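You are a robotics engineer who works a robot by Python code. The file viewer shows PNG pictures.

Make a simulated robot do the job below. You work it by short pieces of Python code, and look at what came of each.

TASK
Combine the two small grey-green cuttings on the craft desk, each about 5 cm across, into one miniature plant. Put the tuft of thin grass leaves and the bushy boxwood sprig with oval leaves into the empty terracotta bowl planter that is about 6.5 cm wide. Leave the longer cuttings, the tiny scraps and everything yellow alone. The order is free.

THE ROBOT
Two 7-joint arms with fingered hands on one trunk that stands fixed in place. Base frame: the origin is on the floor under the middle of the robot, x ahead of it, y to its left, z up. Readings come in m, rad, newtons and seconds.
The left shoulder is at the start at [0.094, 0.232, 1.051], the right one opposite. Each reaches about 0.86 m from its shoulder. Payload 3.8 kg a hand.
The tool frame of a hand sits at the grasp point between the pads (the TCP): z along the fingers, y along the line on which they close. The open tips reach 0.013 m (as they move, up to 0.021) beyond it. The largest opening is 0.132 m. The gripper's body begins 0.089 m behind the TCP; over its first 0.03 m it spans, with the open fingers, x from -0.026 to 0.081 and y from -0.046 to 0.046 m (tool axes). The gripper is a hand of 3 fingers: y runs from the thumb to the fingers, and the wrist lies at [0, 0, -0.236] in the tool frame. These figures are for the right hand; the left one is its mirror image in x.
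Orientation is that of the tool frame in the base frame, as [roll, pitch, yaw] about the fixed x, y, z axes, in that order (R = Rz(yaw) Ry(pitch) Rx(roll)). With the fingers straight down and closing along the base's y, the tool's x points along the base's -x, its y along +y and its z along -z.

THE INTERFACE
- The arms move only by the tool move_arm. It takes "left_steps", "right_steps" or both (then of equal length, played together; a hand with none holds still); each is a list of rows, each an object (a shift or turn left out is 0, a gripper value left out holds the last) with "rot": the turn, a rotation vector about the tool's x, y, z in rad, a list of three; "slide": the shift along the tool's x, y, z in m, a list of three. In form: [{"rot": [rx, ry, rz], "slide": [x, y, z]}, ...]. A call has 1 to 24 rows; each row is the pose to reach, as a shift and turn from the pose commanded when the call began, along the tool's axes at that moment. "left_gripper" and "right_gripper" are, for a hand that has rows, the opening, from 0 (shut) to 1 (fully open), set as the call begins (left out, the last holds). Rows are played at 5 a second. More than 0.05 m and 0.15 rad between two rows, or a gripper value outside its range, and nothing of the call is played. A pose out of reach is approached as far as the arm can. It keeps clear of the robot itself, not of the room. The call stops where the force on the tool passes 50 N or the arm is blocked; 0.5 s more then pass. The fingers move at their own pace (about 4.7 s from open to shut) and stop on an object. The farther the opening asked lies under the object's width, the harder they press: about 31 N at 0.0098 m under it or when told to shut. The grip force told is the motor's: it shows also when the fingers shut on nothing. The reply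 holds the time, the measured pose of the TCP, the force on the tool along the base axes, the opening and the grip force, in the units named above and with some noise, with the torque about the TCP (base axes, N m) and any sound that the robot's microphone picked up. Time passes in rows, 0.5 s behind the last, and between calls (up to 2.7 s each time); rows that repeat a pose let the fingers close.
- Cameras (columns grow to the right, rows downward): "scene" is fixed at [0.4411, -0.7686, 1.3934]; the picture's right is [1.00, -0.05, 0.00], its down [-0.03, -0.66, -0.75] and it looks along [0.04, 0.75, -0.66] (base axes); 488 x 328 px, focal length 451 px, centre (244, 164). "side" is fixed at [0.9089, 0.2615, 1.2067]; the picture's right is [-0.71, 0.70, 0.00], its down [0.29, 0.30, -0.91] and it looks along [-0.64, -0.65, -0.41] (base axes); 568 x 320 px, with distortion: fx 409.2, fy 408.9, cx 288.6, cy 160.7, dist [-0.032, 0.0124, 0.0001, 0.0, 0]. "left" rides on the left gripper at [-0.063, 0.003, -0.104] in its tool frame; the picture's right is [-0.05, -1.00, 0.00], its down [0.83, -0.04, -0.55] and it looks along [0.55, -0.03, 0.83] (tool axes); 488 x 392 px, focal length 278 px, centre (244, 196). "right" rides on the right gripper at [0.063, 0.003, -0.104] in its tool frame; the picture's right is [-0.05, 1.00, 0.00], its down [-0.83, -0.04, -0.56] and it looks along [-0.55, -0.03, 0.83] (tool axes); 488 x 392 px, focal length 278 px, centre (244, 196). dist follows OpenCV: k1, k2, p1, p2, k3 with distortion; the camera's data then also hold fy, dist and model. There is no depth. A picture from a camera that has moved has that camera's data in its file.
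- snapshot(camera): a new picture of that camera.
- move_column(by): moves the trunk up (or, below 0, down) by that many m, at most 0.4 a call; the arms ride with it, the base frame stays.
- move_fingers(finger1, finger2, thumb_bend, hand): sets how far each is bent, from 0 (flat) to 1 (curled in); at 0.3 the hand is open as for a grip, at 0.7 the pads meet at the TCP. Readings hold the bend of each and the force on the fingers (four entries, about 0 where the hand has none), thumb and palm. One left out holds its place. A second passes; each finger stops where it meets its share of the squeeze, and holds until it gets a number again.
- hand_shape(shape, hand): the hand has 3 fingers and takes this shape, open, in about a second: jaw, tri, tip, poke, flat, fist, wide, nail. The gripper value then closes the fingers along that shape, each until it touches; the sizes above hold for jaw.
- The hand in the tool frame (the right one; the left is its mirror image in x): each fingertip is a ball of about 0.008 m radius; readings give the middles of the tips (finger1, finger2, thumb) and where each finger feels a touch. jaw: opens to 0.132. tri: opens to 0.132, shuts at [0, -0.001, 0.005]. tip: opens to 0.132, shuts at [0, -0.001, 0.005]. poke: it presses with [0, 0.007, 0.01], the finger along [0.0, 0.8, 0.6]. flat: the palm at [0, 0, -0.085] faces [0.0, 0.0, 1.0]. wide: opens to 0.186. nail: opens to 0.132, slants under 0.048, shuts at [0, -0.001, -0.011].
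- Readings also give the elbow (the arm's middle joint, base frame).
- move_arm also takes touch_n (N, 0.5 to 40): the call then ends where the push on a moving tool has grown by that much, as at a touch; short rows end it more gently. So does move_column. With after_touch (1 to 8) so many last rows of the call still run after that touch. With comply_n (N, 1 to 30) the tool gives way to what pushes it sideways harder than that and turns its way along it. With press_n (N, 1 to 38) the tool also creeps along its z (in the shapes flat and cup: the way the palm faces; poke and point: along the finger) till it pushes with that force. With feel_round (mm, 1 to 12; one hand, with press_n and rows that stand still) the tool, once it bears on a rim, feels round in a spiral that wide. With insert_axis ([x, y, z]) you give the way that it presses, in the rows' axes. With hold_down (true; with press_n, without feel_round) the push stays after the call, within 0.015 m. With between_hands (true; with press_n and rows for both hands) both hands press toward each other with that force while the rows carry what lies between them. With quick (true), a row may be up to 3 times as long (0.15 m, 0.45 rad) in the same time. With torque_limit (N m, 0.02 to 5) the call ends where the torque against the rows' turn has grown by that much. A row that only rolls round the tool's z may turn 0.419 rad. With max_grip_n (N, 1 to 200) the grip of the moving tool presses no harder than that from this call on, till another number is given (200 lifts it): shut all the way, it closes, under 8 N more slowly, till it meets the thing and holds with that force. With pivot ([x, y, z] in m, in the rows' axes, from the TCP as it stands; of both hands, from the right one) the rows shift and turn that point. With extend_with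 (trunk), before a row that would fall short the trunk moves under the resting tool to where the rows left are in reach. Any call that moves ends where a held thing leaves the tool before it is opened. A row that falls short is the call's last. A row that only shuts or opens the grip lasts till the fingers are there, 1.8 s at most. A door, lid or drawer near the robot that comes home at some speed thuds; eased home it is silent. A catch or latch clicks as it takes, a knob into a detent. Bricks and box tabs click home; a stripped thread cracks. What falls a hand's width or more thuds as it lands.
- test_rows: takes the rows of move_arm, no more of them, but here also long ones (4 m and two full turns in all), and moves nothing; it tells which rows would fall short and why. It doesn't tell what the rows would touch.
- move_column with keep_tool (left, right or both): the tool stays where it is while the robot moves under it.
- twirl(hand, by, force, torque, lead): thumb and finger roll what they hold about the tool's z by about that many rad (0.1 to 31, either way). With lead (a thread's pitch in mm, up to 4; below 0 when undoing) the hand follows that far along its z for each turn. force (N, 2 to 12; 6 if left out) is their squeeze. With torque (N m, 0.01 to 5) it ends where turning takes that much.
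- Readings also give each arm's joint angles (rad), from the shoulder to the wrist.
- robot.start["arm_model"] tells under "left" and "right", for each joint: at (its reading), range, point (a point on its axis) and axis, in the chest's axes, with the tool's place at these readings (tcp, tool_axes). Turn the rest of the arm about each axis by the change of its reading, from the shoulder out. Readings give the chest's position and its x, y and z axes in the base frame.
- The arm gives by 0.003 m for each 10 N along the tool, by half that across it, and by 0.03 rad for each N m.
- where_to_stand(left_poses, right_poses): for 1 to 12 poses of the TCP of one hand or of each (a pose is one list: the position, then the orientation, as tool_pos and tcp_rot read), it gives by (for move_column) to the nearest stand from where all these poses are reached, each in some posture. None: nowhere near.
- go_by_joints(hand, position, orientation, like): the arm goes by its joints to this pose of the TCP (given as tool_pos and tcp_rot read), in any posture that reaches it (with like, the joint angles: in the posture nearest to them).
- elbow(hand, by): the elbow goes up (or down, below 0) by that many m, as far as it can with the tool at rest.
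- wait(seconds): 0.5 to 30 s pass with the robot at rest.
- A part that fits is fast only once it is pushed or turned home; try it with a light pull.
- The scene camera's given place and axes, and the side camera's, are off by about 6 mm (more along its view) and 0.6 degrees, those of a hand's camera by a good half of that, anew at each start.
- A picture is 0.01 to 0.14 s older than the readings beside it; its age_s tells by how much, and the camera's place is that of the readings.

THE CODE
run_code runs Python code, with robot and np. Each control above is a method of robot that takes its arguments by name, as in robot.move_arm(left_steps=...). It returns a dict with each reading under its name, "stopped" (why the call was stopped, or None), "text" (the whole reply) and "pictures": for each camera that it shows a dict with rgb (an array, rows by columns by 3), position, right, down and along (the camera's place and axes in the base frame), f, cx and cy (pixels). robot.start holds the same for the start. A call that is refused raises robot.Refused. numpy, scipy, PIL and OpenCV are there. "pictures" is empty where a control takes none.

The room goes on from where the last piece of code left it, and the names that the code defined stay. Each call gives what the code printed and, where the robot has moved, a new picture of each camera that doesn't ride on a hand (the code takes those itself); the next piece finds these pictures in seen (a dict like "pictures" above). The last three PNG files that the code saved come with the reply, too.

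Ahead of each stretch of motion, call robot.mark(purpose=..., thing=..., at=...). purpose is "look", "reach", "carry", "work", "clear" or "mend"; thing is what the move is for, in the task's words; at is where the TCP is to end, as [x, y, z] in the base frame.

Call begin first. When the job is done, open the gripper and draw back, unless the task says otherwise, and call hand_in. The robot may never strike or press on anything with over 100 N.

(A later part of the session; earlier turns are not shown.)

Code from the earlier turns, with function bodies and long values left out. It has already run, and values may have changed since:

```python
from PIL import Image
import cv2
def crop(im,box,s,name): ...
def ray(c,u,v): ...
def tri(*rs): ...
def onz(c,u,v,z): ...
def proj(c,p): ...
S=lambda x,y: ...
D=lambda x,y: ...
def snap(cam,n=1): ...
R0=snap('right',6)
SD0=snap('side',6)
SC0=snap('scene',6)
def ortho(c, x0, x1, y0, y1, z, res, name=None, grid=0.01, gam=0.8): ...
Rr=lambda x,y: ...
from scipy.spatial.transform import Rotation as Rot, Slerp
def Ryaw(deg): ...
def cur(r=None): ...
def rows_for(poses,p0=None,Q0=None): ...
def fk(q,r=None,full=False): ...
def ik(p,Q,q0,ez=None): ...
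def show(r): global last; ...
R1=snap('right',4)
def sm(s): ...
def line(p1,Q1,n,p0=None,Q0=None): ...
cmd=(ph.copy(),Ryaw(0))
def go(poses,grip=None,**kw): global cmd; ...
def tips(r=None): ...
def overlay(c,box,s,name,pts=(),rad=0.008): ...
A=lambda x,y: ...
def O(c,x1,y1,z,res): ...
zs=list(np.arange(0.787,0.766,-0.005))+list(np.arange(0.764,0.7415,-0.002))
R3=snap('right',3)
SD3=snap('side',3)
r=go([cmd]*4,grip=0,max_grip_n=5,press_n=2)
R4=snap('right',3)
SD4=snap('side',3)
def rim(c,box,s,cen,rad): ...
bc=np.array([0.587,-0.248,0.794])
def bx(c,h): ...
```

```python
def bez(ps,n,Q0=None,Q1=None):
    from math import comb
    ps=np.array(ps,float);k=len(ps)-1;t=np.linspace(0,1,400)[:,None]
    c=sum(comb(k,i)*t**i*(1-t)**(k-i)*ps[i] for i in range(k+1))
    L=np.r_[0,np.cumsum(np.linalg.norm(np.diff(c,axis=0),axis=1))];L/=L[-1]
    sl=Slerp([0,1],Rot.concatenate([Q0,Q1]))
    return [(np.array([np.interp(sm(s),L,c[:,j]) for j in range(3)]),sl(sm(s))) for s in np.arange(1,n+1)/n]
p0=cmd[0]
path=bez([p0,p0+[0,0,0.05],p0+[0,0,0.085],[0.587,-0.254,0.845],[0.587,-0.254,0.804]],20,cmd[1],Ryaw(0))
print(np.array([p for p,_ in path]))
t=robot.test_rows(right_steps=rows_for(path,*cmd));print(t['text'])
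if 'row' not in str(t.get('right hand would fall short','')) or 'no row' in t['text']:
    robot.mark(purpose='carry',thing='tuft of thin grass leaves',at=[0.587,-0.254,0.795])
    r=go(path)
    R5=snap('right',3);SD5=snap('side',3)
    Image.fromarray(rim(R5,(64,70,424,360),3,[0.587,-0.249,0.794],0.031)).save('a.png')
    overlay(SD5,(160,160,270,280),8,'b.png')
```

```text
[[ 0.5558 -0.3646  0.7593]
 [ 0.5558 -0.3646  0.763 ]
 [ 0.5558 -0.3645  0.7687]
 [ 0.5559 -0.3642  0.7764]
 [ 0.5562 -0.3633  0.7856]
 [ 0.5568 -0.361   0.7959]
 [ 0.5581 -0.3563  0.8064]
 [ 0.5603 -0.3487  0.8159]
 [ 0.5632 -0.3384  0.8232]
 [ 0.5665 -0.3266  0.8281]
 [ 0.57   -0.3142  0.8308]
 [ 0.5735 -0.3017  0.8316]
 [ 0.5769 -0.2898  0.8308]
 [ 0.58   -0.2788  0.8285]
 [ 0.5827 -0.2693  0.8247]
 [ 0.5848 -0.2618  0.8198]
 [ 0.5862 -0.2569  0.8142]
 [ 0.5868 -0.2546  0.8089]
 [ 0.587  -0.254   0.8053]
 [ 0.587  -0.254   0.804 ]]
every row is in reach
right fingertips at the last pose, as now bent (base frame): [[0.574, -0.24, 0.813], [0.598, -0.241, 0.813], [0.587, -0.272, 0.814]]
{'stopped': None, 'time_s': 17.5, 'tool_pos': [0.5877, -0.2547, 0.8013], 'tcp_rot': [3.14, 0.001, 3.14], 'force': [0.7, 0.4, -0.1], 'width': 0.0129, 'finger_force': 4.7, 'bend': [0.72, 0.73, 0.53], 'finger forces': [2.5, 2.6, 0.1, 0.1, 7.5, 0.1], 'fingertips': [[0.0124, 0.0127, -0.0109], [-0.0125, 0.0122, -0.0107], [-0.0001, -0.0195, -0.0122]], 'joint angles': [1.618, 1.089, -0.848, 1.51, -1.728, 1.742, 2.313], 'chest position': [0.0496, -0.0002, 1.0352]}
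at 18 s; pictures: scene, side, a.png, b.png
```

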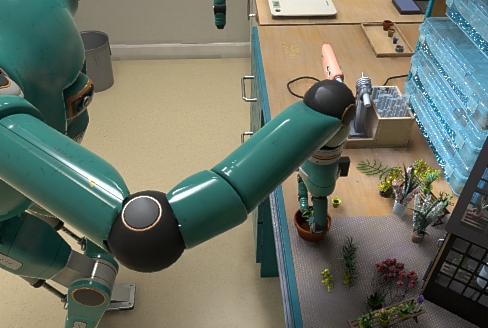

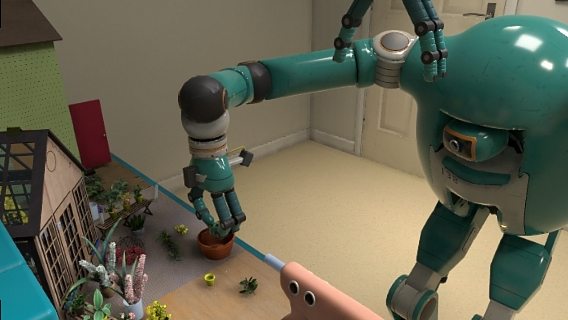

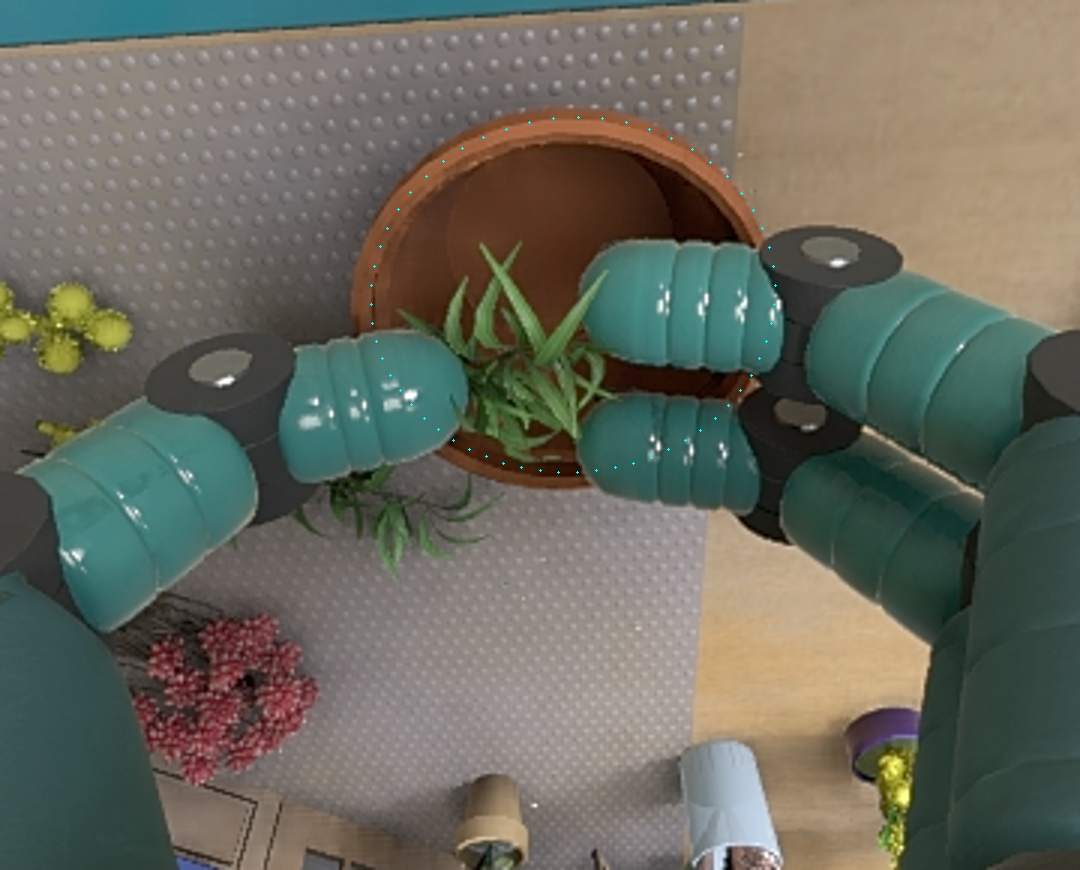

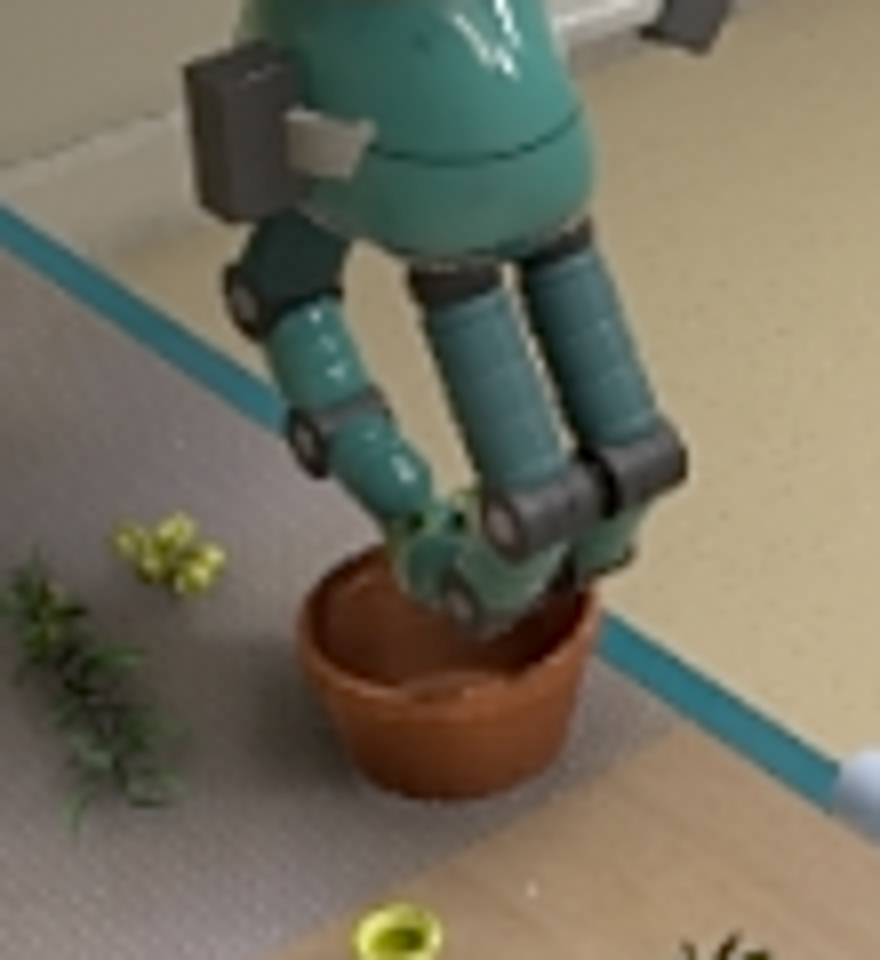

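```python
cmd=cur()
r=go(line([0.587,-0.2535,0.7945],Ryaw(0),3,*cmd),touch_n=2)
robot.mark(purpose='clear',thing='tuft of thin grass leaves',at=[0.587,-0.2535,0.7945])
r=go([cmd],grip=0.35)
R6=snap('right',3);SD6=snap('side',3)
Image.fromarray(rim(R6,(64,70,424,360),3,[0.587,-0.2505,0.794],0.031)).save('a.png')
overlay(SD6,(160,160,270,300),7,'b.png')
```

```text
{'stopped': None, 'time_s': 18.5, 'tool_pos': [0.5876, -0.2527, 0.7944], 'tcp_rot': [-3.137, -0.008, -3.14], 'force': [0.3, -1.2, 0.0], 'width': 0.0121, 'finger_force': 4.7, 'bend': [0.72, 0.72, 0.53], 'finger forces': [3.6, 2.3, 0.0, 0.0, 7.9, 0.0], 'fingertips': [[0.0124, 0.0127, -0.0109], [-0.0119, 0.013, -0.0097], [-0.0001, -0.0195, -0.0122]], 'joint angles': [1.613, 1.079, -0.857, 1.501, -1.737, 1.737, 2.311], 'chest position': [0.0497, -0.0001, 1.0352]}
{'stopped': None, 'time_s': 20.0, 'tool_pos': [0.5875, -0.253, 0.7943], 'tcp_rot': [-3.14, -0.005, 3.141], 'force': [0.6, 0.7, -0.8], 'width': 0.0475, 'finger_force': 0.0, 'bend': [0.6, 0.6, 0.42], 'finger forces': [0.1, 0.0, 0.1, 0.0, 0.0, 0.0], 'fingertips': [[0.0124, 0.031, -0.0114], [-0.0113, 0.0308, -0.01], [-0.0006, -0.0321, -0.0117]], 'joint angles': [1.611, 1.08, -0.855, 1.503, -1.737, 1.735, 2.313], 'chest position': [0.0496, -0.0002, 1.0352]}
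at 20 s; pictures: scene, side, a.png, b.png
```

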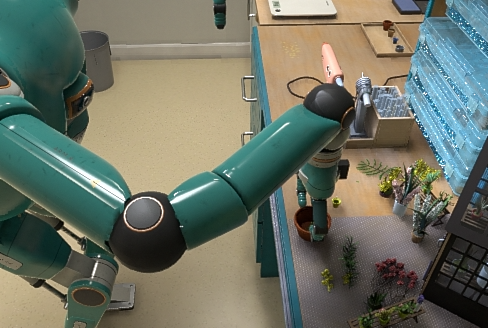

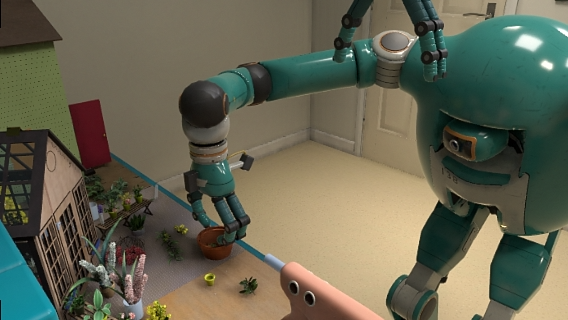

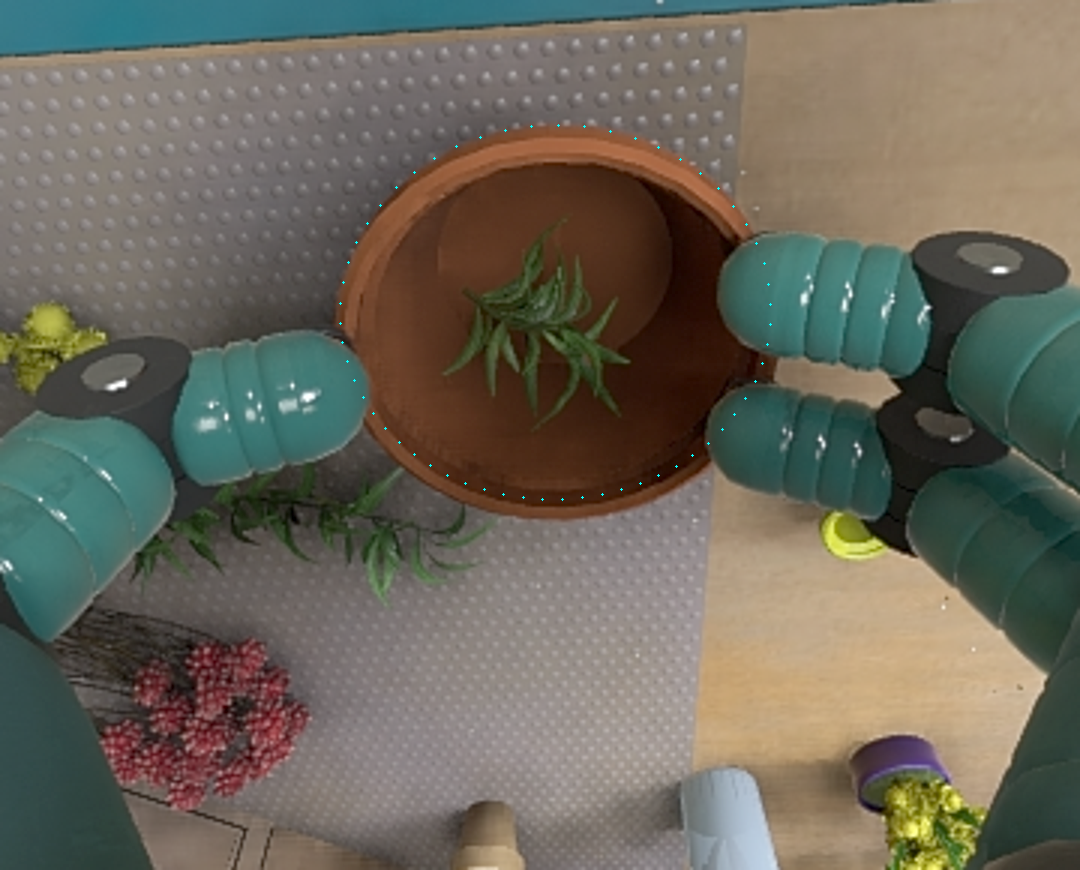

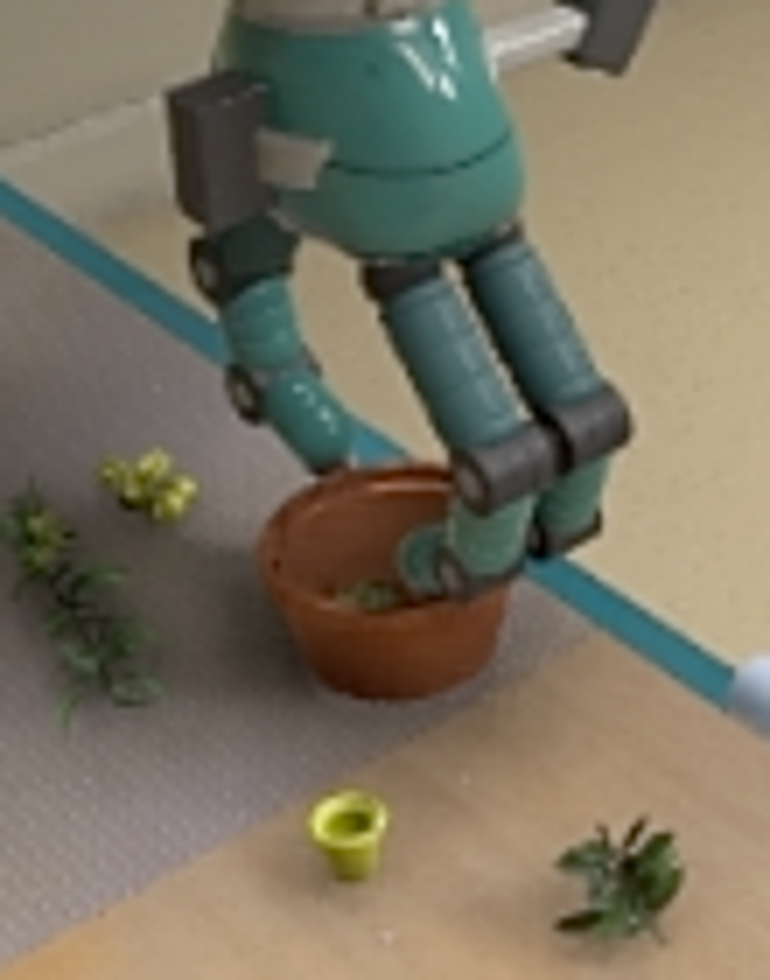

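```python
p0=cmd[0]
path=bez([p0,p0+[0,0,0.04],[0.605,-0.16,0.845],[0.610,-0.131,0.822]],14,cmd[1],Ryaw(0))
t=robot.test_rows(right_steps=rows_for(path,*cmd));print(t['text'])
if 'every row is in reach' in t['text']:
    robot.mark(purpose='reach',thing='bushy boxwood sprig with oval leaves',at=[0.611,-0.131,0.76])
    r=go(path)
    R7=snap('right',4)
    overlay(R7,(0,0,488,392),2,'a.png')
    ortho(R7,0.57,0.65,-0.17,-0.09,0.773,0.00008,'b.png',gam=0.6)
```

```text
every row is in reach
right fingertips at the last pose, as now bent (base frame): [[0.596, -0.099, 0.833], [0.62, -0.099, 0.832], [0.609, -0.162, 0.834]]
{'stopped': None, 'time_s': 23.1, 'tool_pos': [0.609, -0.1288, 0.8212], 'tcp_rot': [-3.14, -0.005, 3.141], 'force': [-0.8, 0.7, 0.3], 'width': 0.0478, 'finger_force': 0.0, 'bend': [0.6, 0.6, 0.42], 'finger forces': [0.0, 0.0, 0.1, 0.0, 0.0, 0.1], 'fingertips': [[0.0124, 0.031, -0.0114], [-0.0113, 0.0308, -0.01], [-0.0006, -0.0321, -0.0117]], 'joint angles': [1.84, 0.812, -0.99, 1.326, -1.726, 1.759, 2.457], 'chest position': [0.0496, -0.0002, 1.035]}
at 23 s; pictures: scene, side, a.png, b.png
```

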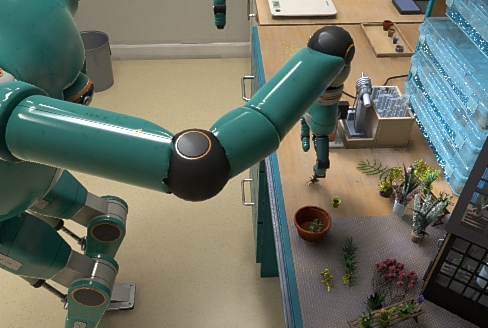

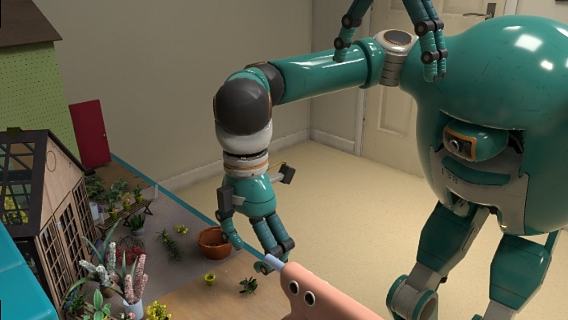

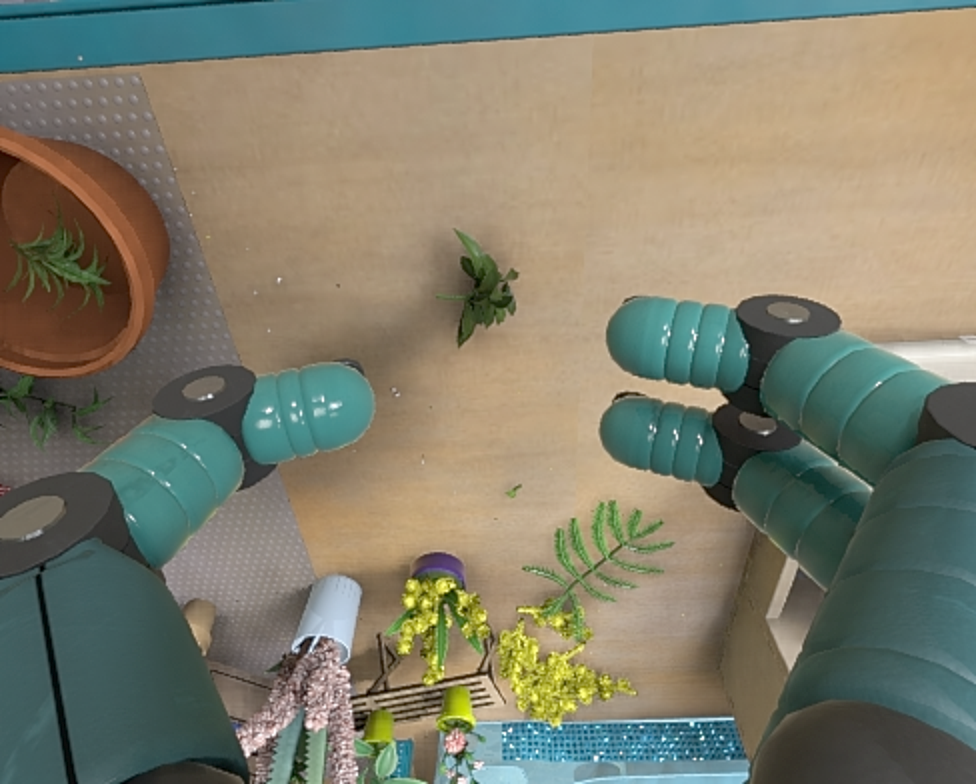

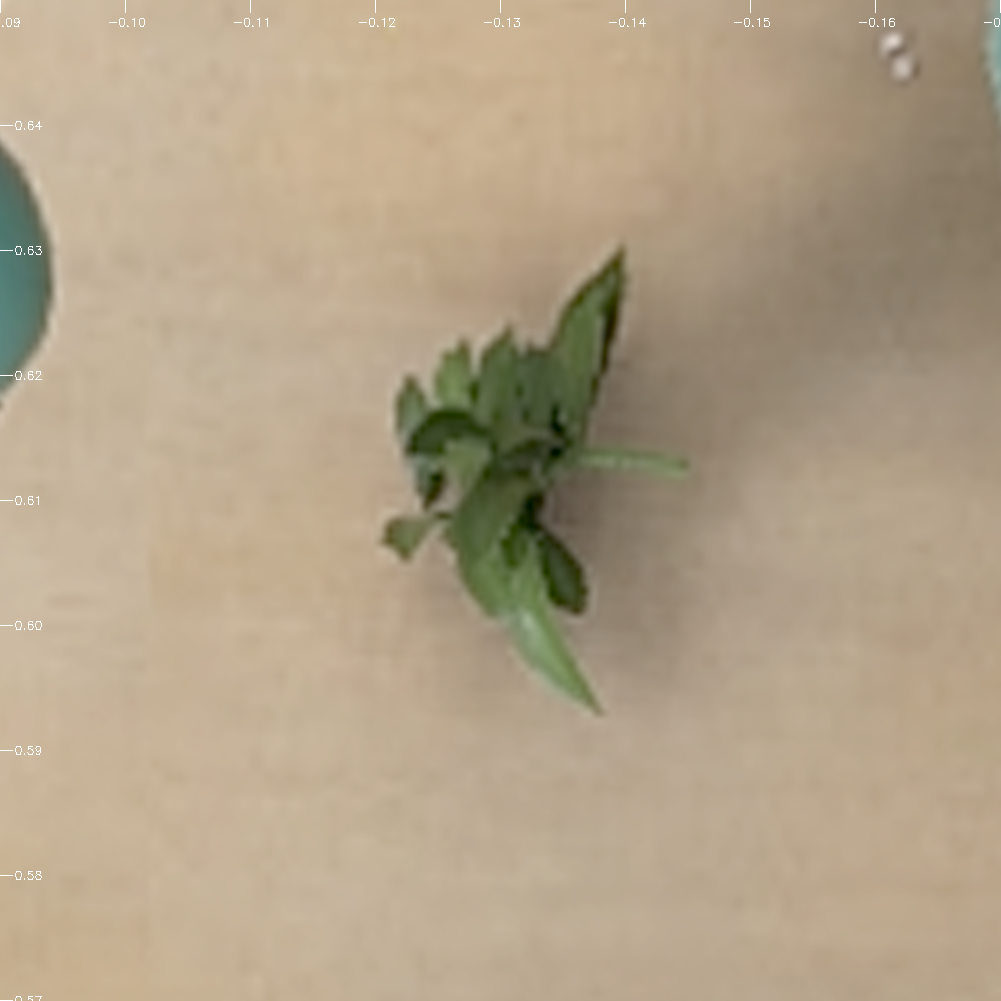

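```python
B=O(R7,0.65,-0.09,0.773,0.00008)
ks={'stem':((690,467),(255,0,0)),'leaf+x':((622,245),(0,0,255)),'leaf-x':((603,717),(255,0,255)),'root':((560,462),(255,255,0))}
out=[]
for c in (SD0,SC0):
    u=proj(c,[0.611,-0.131,0.773]).astype(int);box=(u[0]-17,u[1]-17,u[0]+17,u[1]+17)
    im=overlay(c,box,20,None)
    for k,(uv,col) in ks.items():
        o,d=B(*uv)
        for z in np.arange(0.76,0.791,0.005):
            p=o+d*(z-o[2])/d[2];w=(proj(c,p)-box[:2])*20
            cv2.circle(im,(int(w[0]),int(w[1])),5 if z==0.76 else 2,col,-1)
    out.append(im)
Image.fromarray(np.hstack(out)).save('a.png')
overlay(R7,(200,100,280,190),11,'b.png');
```

```text
at 23 s; pictures: a.png, b.png
```

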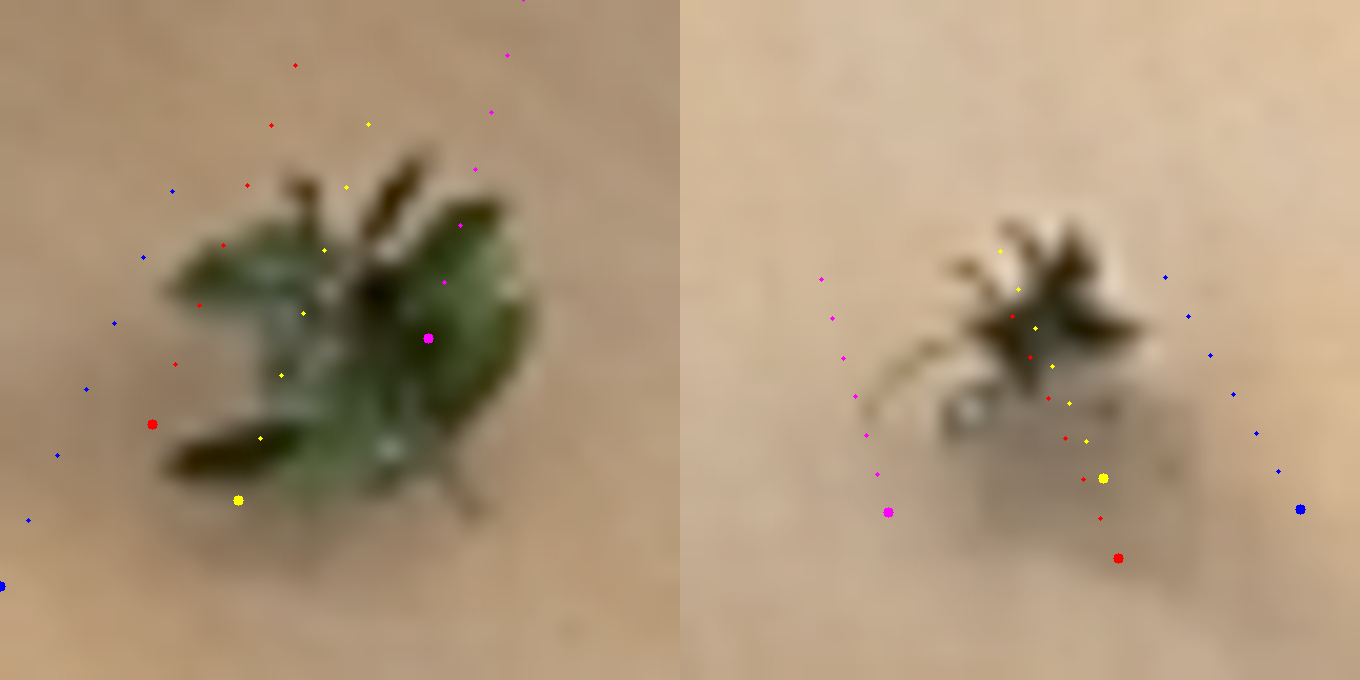

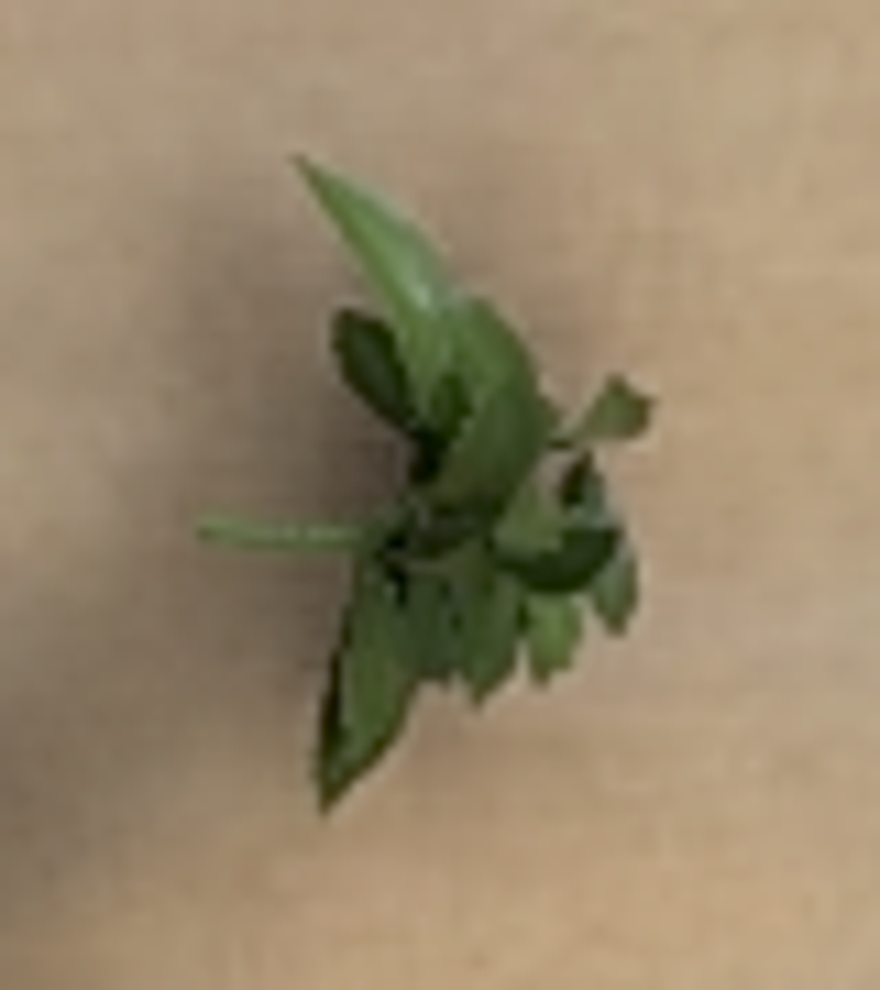

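```python
def settle(n=6):
    rs=[robot.snapshot(camera='right') for i in range(n)]
    if 'right_tool_pos' not in rs[0]: return cur()
    return np.mean([x['right_tool_pos'] for x in rs],0),Rot.from_euler('xyz',[x['right_tcp_rot'] for x in rs]).mean()
cmd=settle();print(cmd[0],cmd[1].as_euler('xyz'))
r=go(line([0.6105,-0.1312,0.7605],Ryaw(0),12,*cmd),touch_n=2.5)
R8=snap('right',3);SD8=snap('side',3)
overlay(R8,(94,90,394,330),4,'a.png',tips())
overlay(SD8,(190,200,310,320),7,'b.png');
```

```text
[ 0.609  -0.1288  0.8212] [-3.14  -0.005  3.141]
{'stopped': None, 'time_s': 26.3, 'tool_pos': [0.6106, -0.1317, 0.7604], 'tcp_rot': [-3.138, 0.004, 3.141], 'force': [-0.2, -0.2, 0.3], 'width': 0.0478, 'finger_force': 0.1, 'bend': [0.6, 0.6, 0.42], 'finger forces': [0.1, 0.0, 0.0, 0.0, 0.1, 0.1], 'fingertips': [[0.0124, 0.031, -0.0114], [-0.0113, 0.0308, -0.01], [-0.0006, -0.0321, -0.0117]], 'joint angles': [1.749, 0.792, -1.026, 1.319, -1.791, 1.655, 2.442], 'chest position': [0.0496, -0.0002, 1.035]}
at 26 s; pictures: scene, side, a.png, b.png
```

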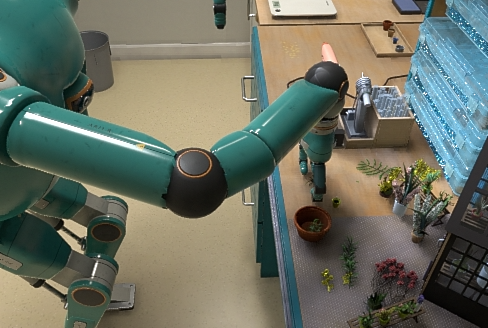

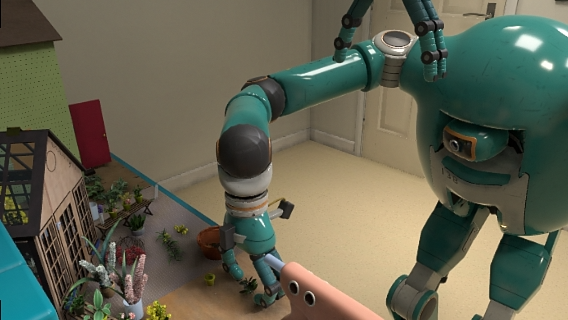

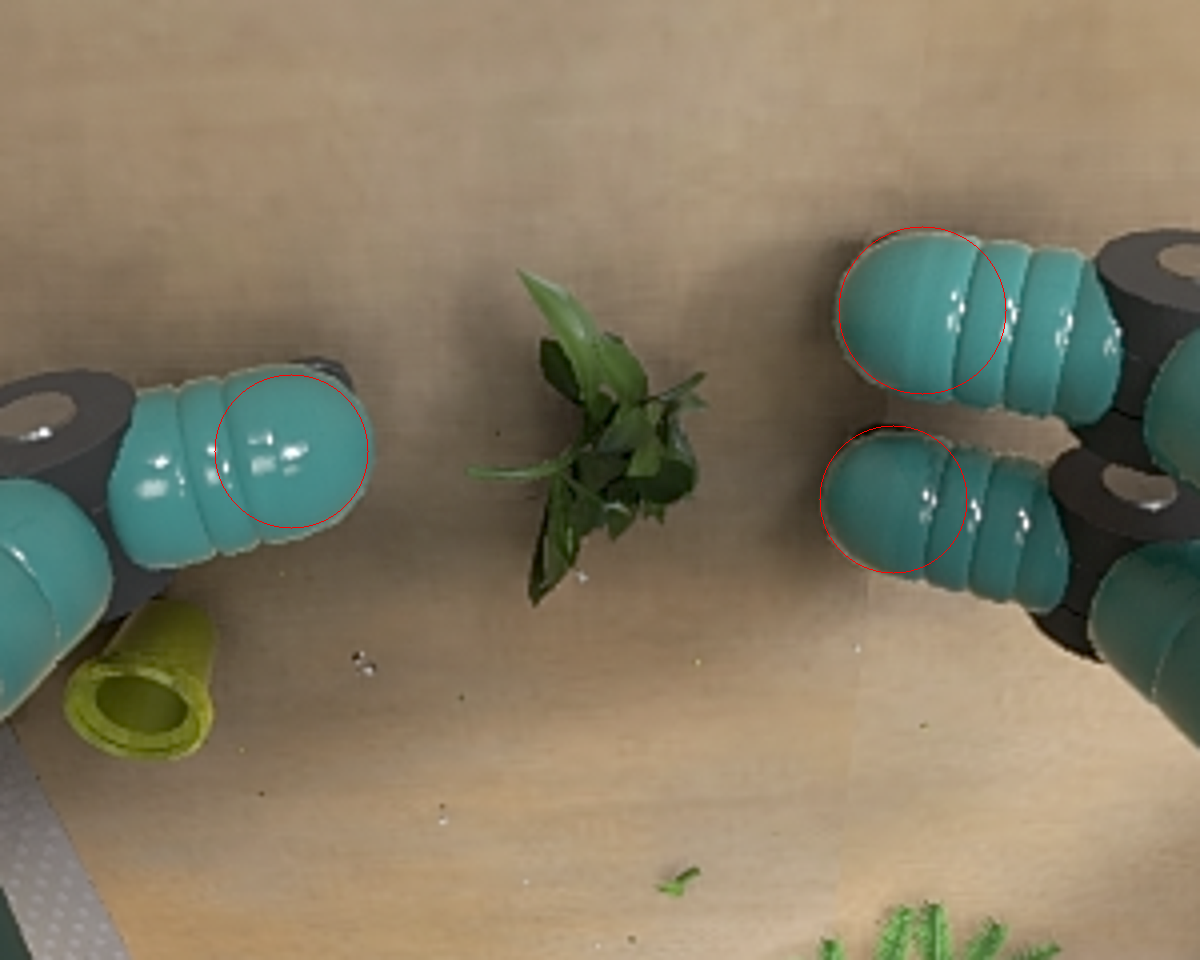

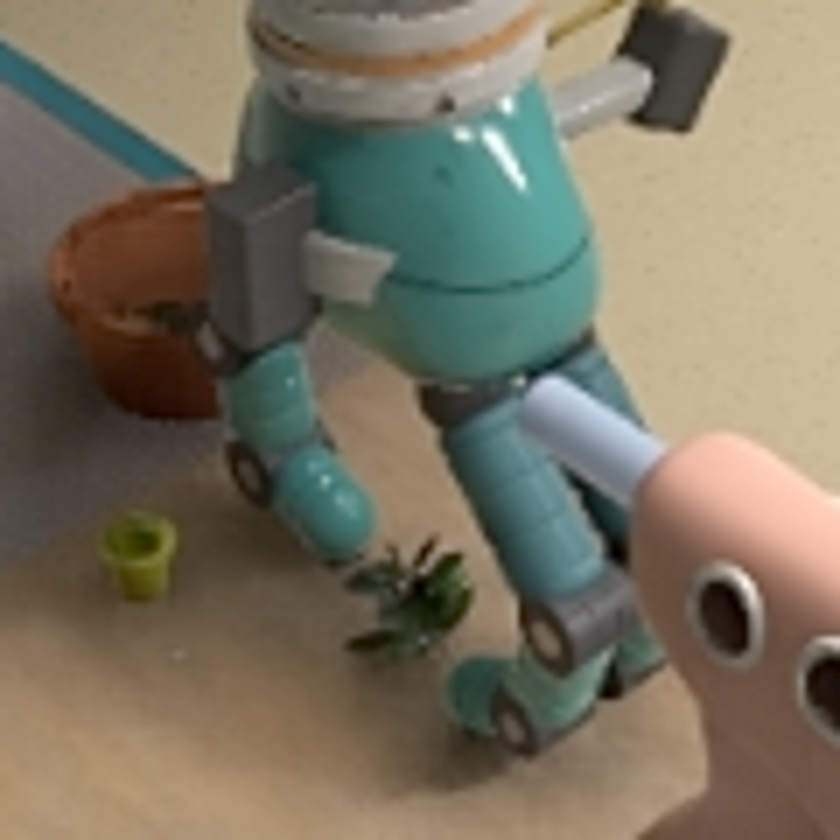

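```python
r=go([cmd]*3,grip=0,max_grip_n=5)
print(r.get('right_touch'))
R9=snap('right',3);SD9=snap('side',3)
overlay(R9,(94,90,394,330),4,'a.png',tips())
overlay(SD9,(190,200,310,320),7,'b.png');
```

```text
{'stopped': None, 'time_s': 28.9, 'tool_pos': [0.6106, -0.1316, 0.7607], 'tcp_rot': [-3.138, 0.004, 3.141], 'force': [-0.4, 0.0, 0.0], 'width': 0.0044, 'finger_force': 3.4, 'bend': [0.75, 0.74, 0.9], 'finger forces': [0.6, 2.1, 0.0, 0.0, 2.1, 0.0], 'fingertips': [[0.0122, 0.0068, -0.0112], [-0.0116, 0.008, -0.0114], [-0.0004, -0.0142, -0.0117]], 'joint angles': [1.749, 0.792, -1.026, 1.321, -1.791, 1.655, 2.442], 'chest position': [0.0496, -0.0002, 1.035]}
[[0.0085, 0.0006, -0.0129], [-0.0083, 0.0046, -0.01], [-0.0012, -0.0069, -0.0119]]
at 29 s; pictures: scene, side, a.png, b.png
```

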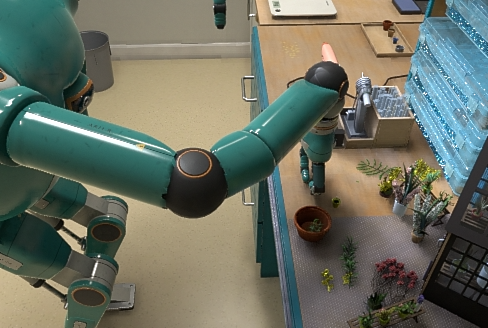

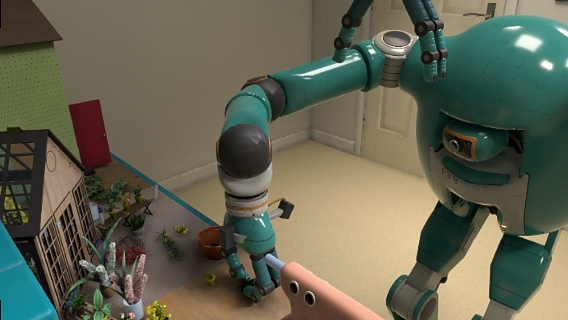

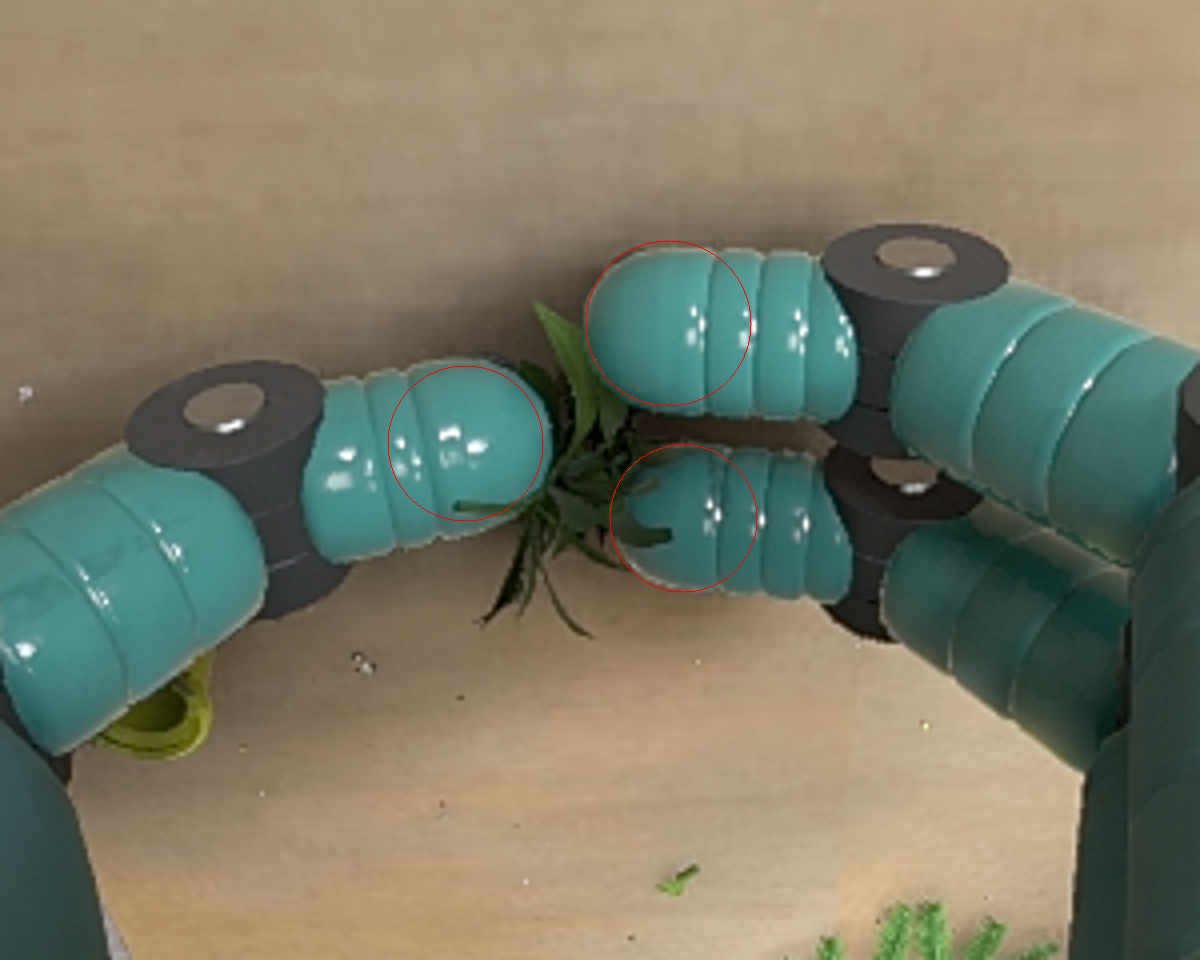

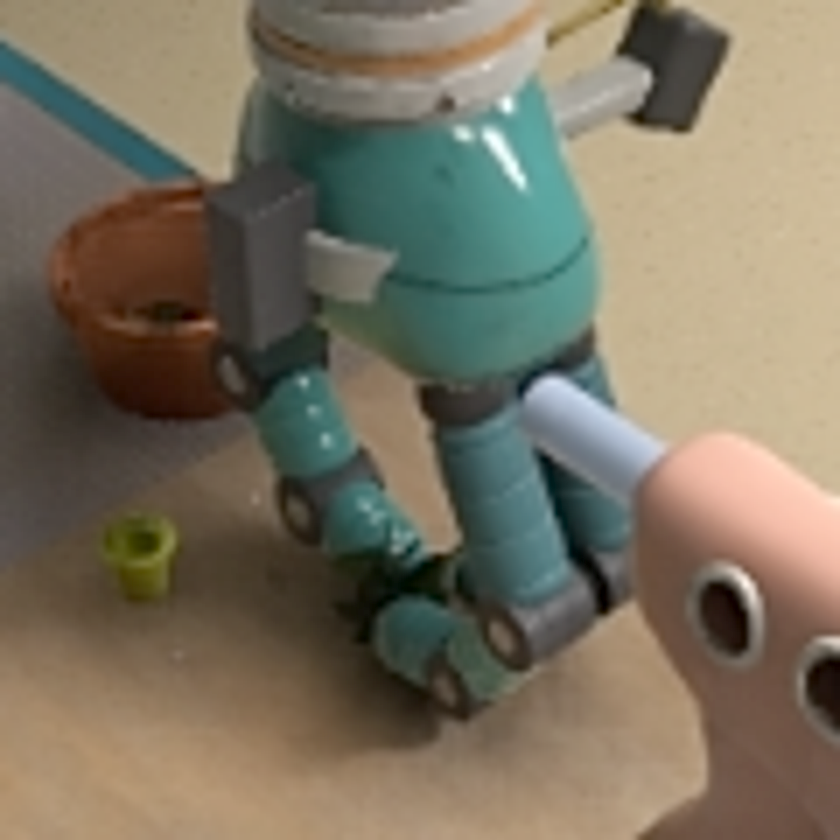

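```python
p0=cmd[0]
path=bez([p0,p0+[0,0,0.05],p0+[0,0,0.085],[0.583,-0.2475,0.845],[0.583,-0.2475,0.804]],20,cmd[1],Ryaw(0))
t=robot.test_rows(right_steps=rows_for(path,*cmd));print(t['text'])
if 'every row is in reach' in t['text']:
    robot.mark(purpose='carry',thing='bushy boxwood sprig with oval leaves',at=[0.583,-0.2475,0.794])
    r=go(path)
    R10=snap('right',3);SD10=snap('side',3)
    Image.fromarray(rim(R10,(64,70,424,360),3,[0.588,-0.2505,0.794],0.031)).save('a.png')
    overlay(SD10,(160,160,270,300),7,'b.png')
```

```text
every row is in reach
right fingertips at the last pose, as now bent (base frame): [[0.571, -0.241, 0.816], [0.595, -0.24, 0.816], [0.583, -0.262, 0.817]]
{'stopped': None, 'time_s': 33.4, 'tool_pos': [0.5822, -0.2488, 0.8047], 'tcp_rot': [-3.138, 0.004, 3.141], 'force': [0.3, 0.2, 0.0], 'width': 0.0026, 'finger_force': 3.1, 'bend': [0.75, 0.74, 0.57], 'finger forces': [1.1, 3.1, 0.1, 0.1, 4.1, 0.1], 'fingertips': [[0.0125, 0.0059, -0.0109], [-0.0123, 0.0086, -0.0101], [-0.0004, -0.0142, -0.0117]], 'joint angles': [1.663, 1.115, -0.923, 1.536, -1.686, 1.705, 2.342], 'chest position': [0.0496, -0.0002, 1.035]}
at 33 s; pictures: scene, side, a.png, b.png
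```

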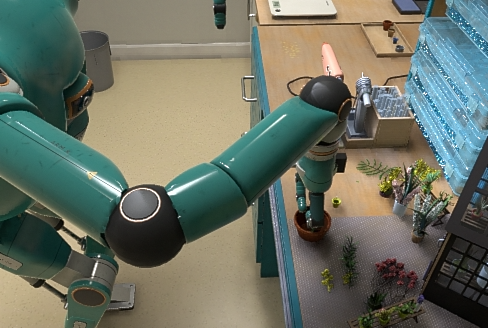

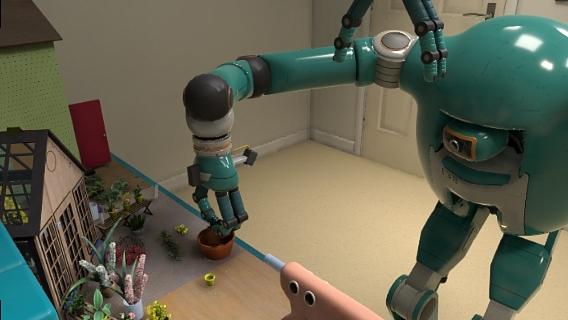

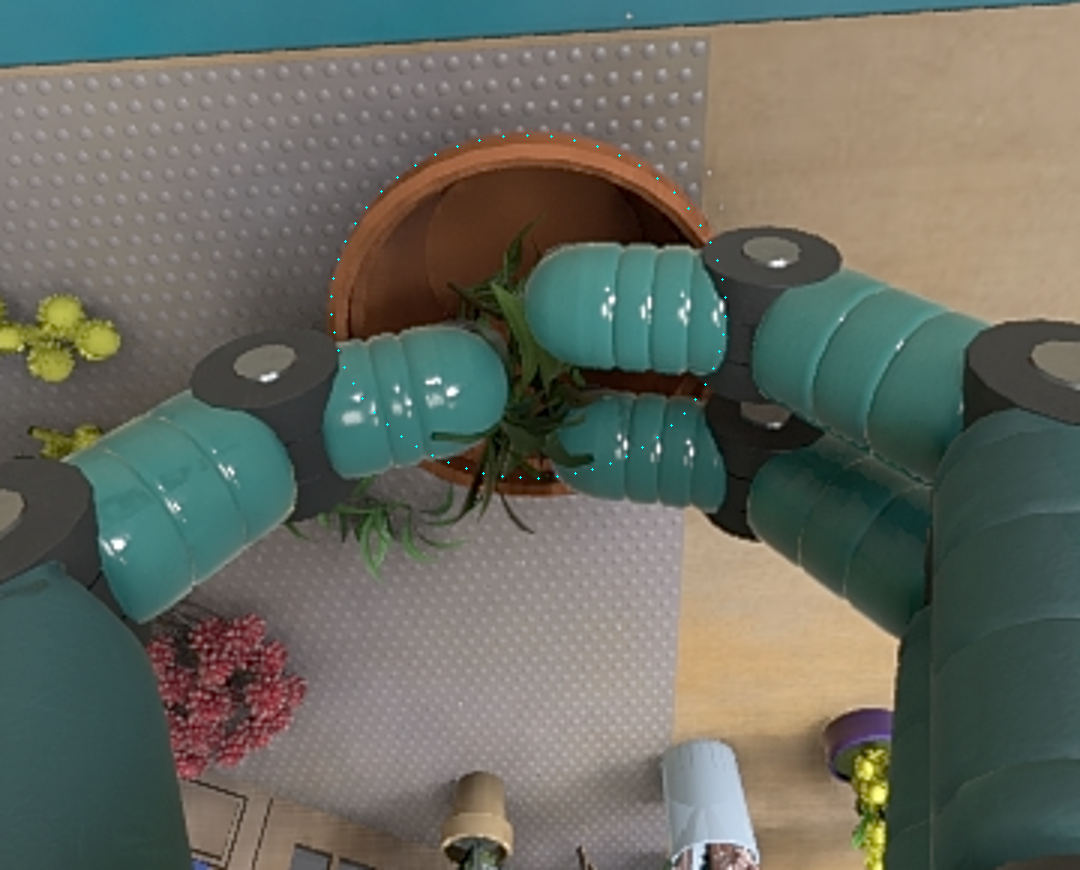

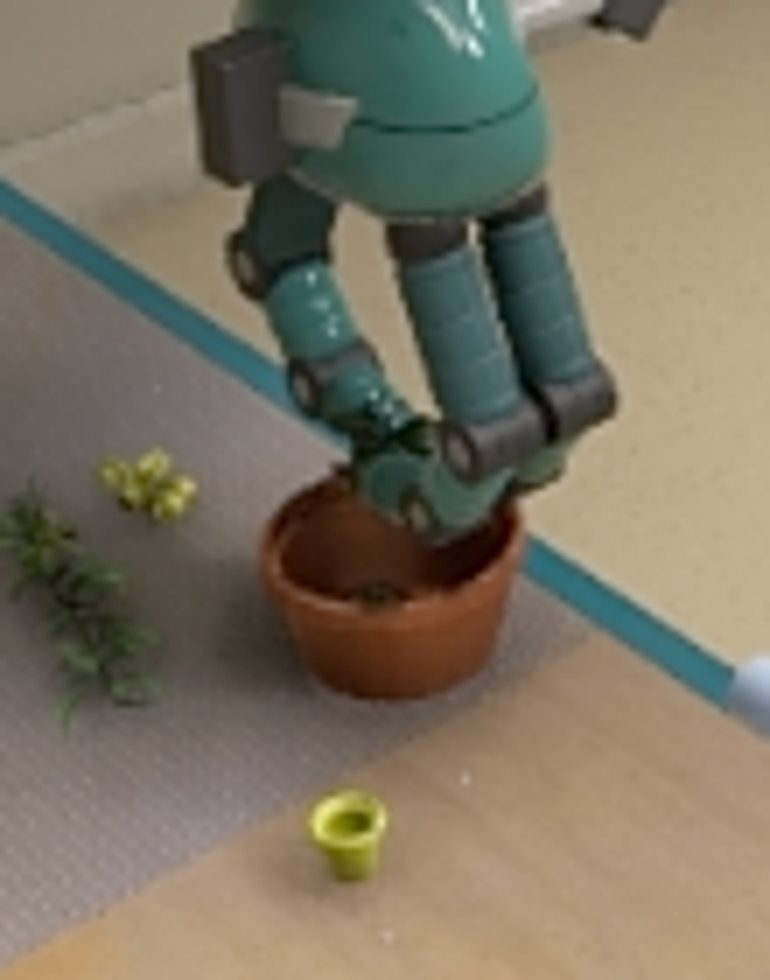

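```python
cmd=cur()
r=go(line([0.5828,-0.2485,0.7945],cmd[1],4,*cmd),touch_n=2)
robot.mark(purpose='clear',thing='bushy boxwood sprig with oval leaves',at=[0.5828,-0.2485,0.7945])
r=go([cmd],grip=0.35)
R11=snap('right',3);SD11=snap('side',3)
overlay(R11,(64,70,424,360),3,'a.png')
overlay(SD11,(160,160,270,300),7,'b.png');
```

```text
{'stopped': None, 'time_s': 34.5, 'tool_pos': [0.5835, -0.2473, 0.7946], 'tcp_rot': [-3.138, 0.004, 3.141], 'force': [0.2, 0.5, 0.3], 'width': 0.0026, 'finger_force': 3.4, 'bend': [0.75, 0.74, 0.57], 'finger forces': [1.1, 3.3, 0.1, 0.0, 4.1, 0.0], 'fingertips': [[0.0125, 0.0059, -0.0109], [-0.0123, 0.0086, -0.0101], [-0.0004, -0.0142, -0.0117]], 'joint angles': [1.649, 1.11, -0.929, 1.536, -1.696, 1.688, 2.34], 'chest position': [0.0496, -0.0002, 1.035]}
{'stopped': None, 'time_s': 35.8, 'tool_pos': [0.5834, -0.2472, 0.7948], 'tcp_rot': [-3.14, 0.004, 3.141], 'force': [-0.7, 0.4, 0.0], 'width': 0.0477, 'finger_force': 0.0, 'bend': [0.6, 0.6, 0.42], 'finger forces': [0.0, 0.1, 0.0, 0.1, 0.0, 0.0], 'fingertips': [[0.0122, 0.0306, -0.0106], [-0.0119, 0.0312, -0.0099], [-0.0003, -0.0326, -0.0123]], 'joint angles': [1.649, 1.11, -0.929, 1.536, -1.696, 1.688, 2.342], 'chest position': [0.0496, -0.0002, 1.035]}
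at 36 s; pictures: scene, side, a.png, b.png
```

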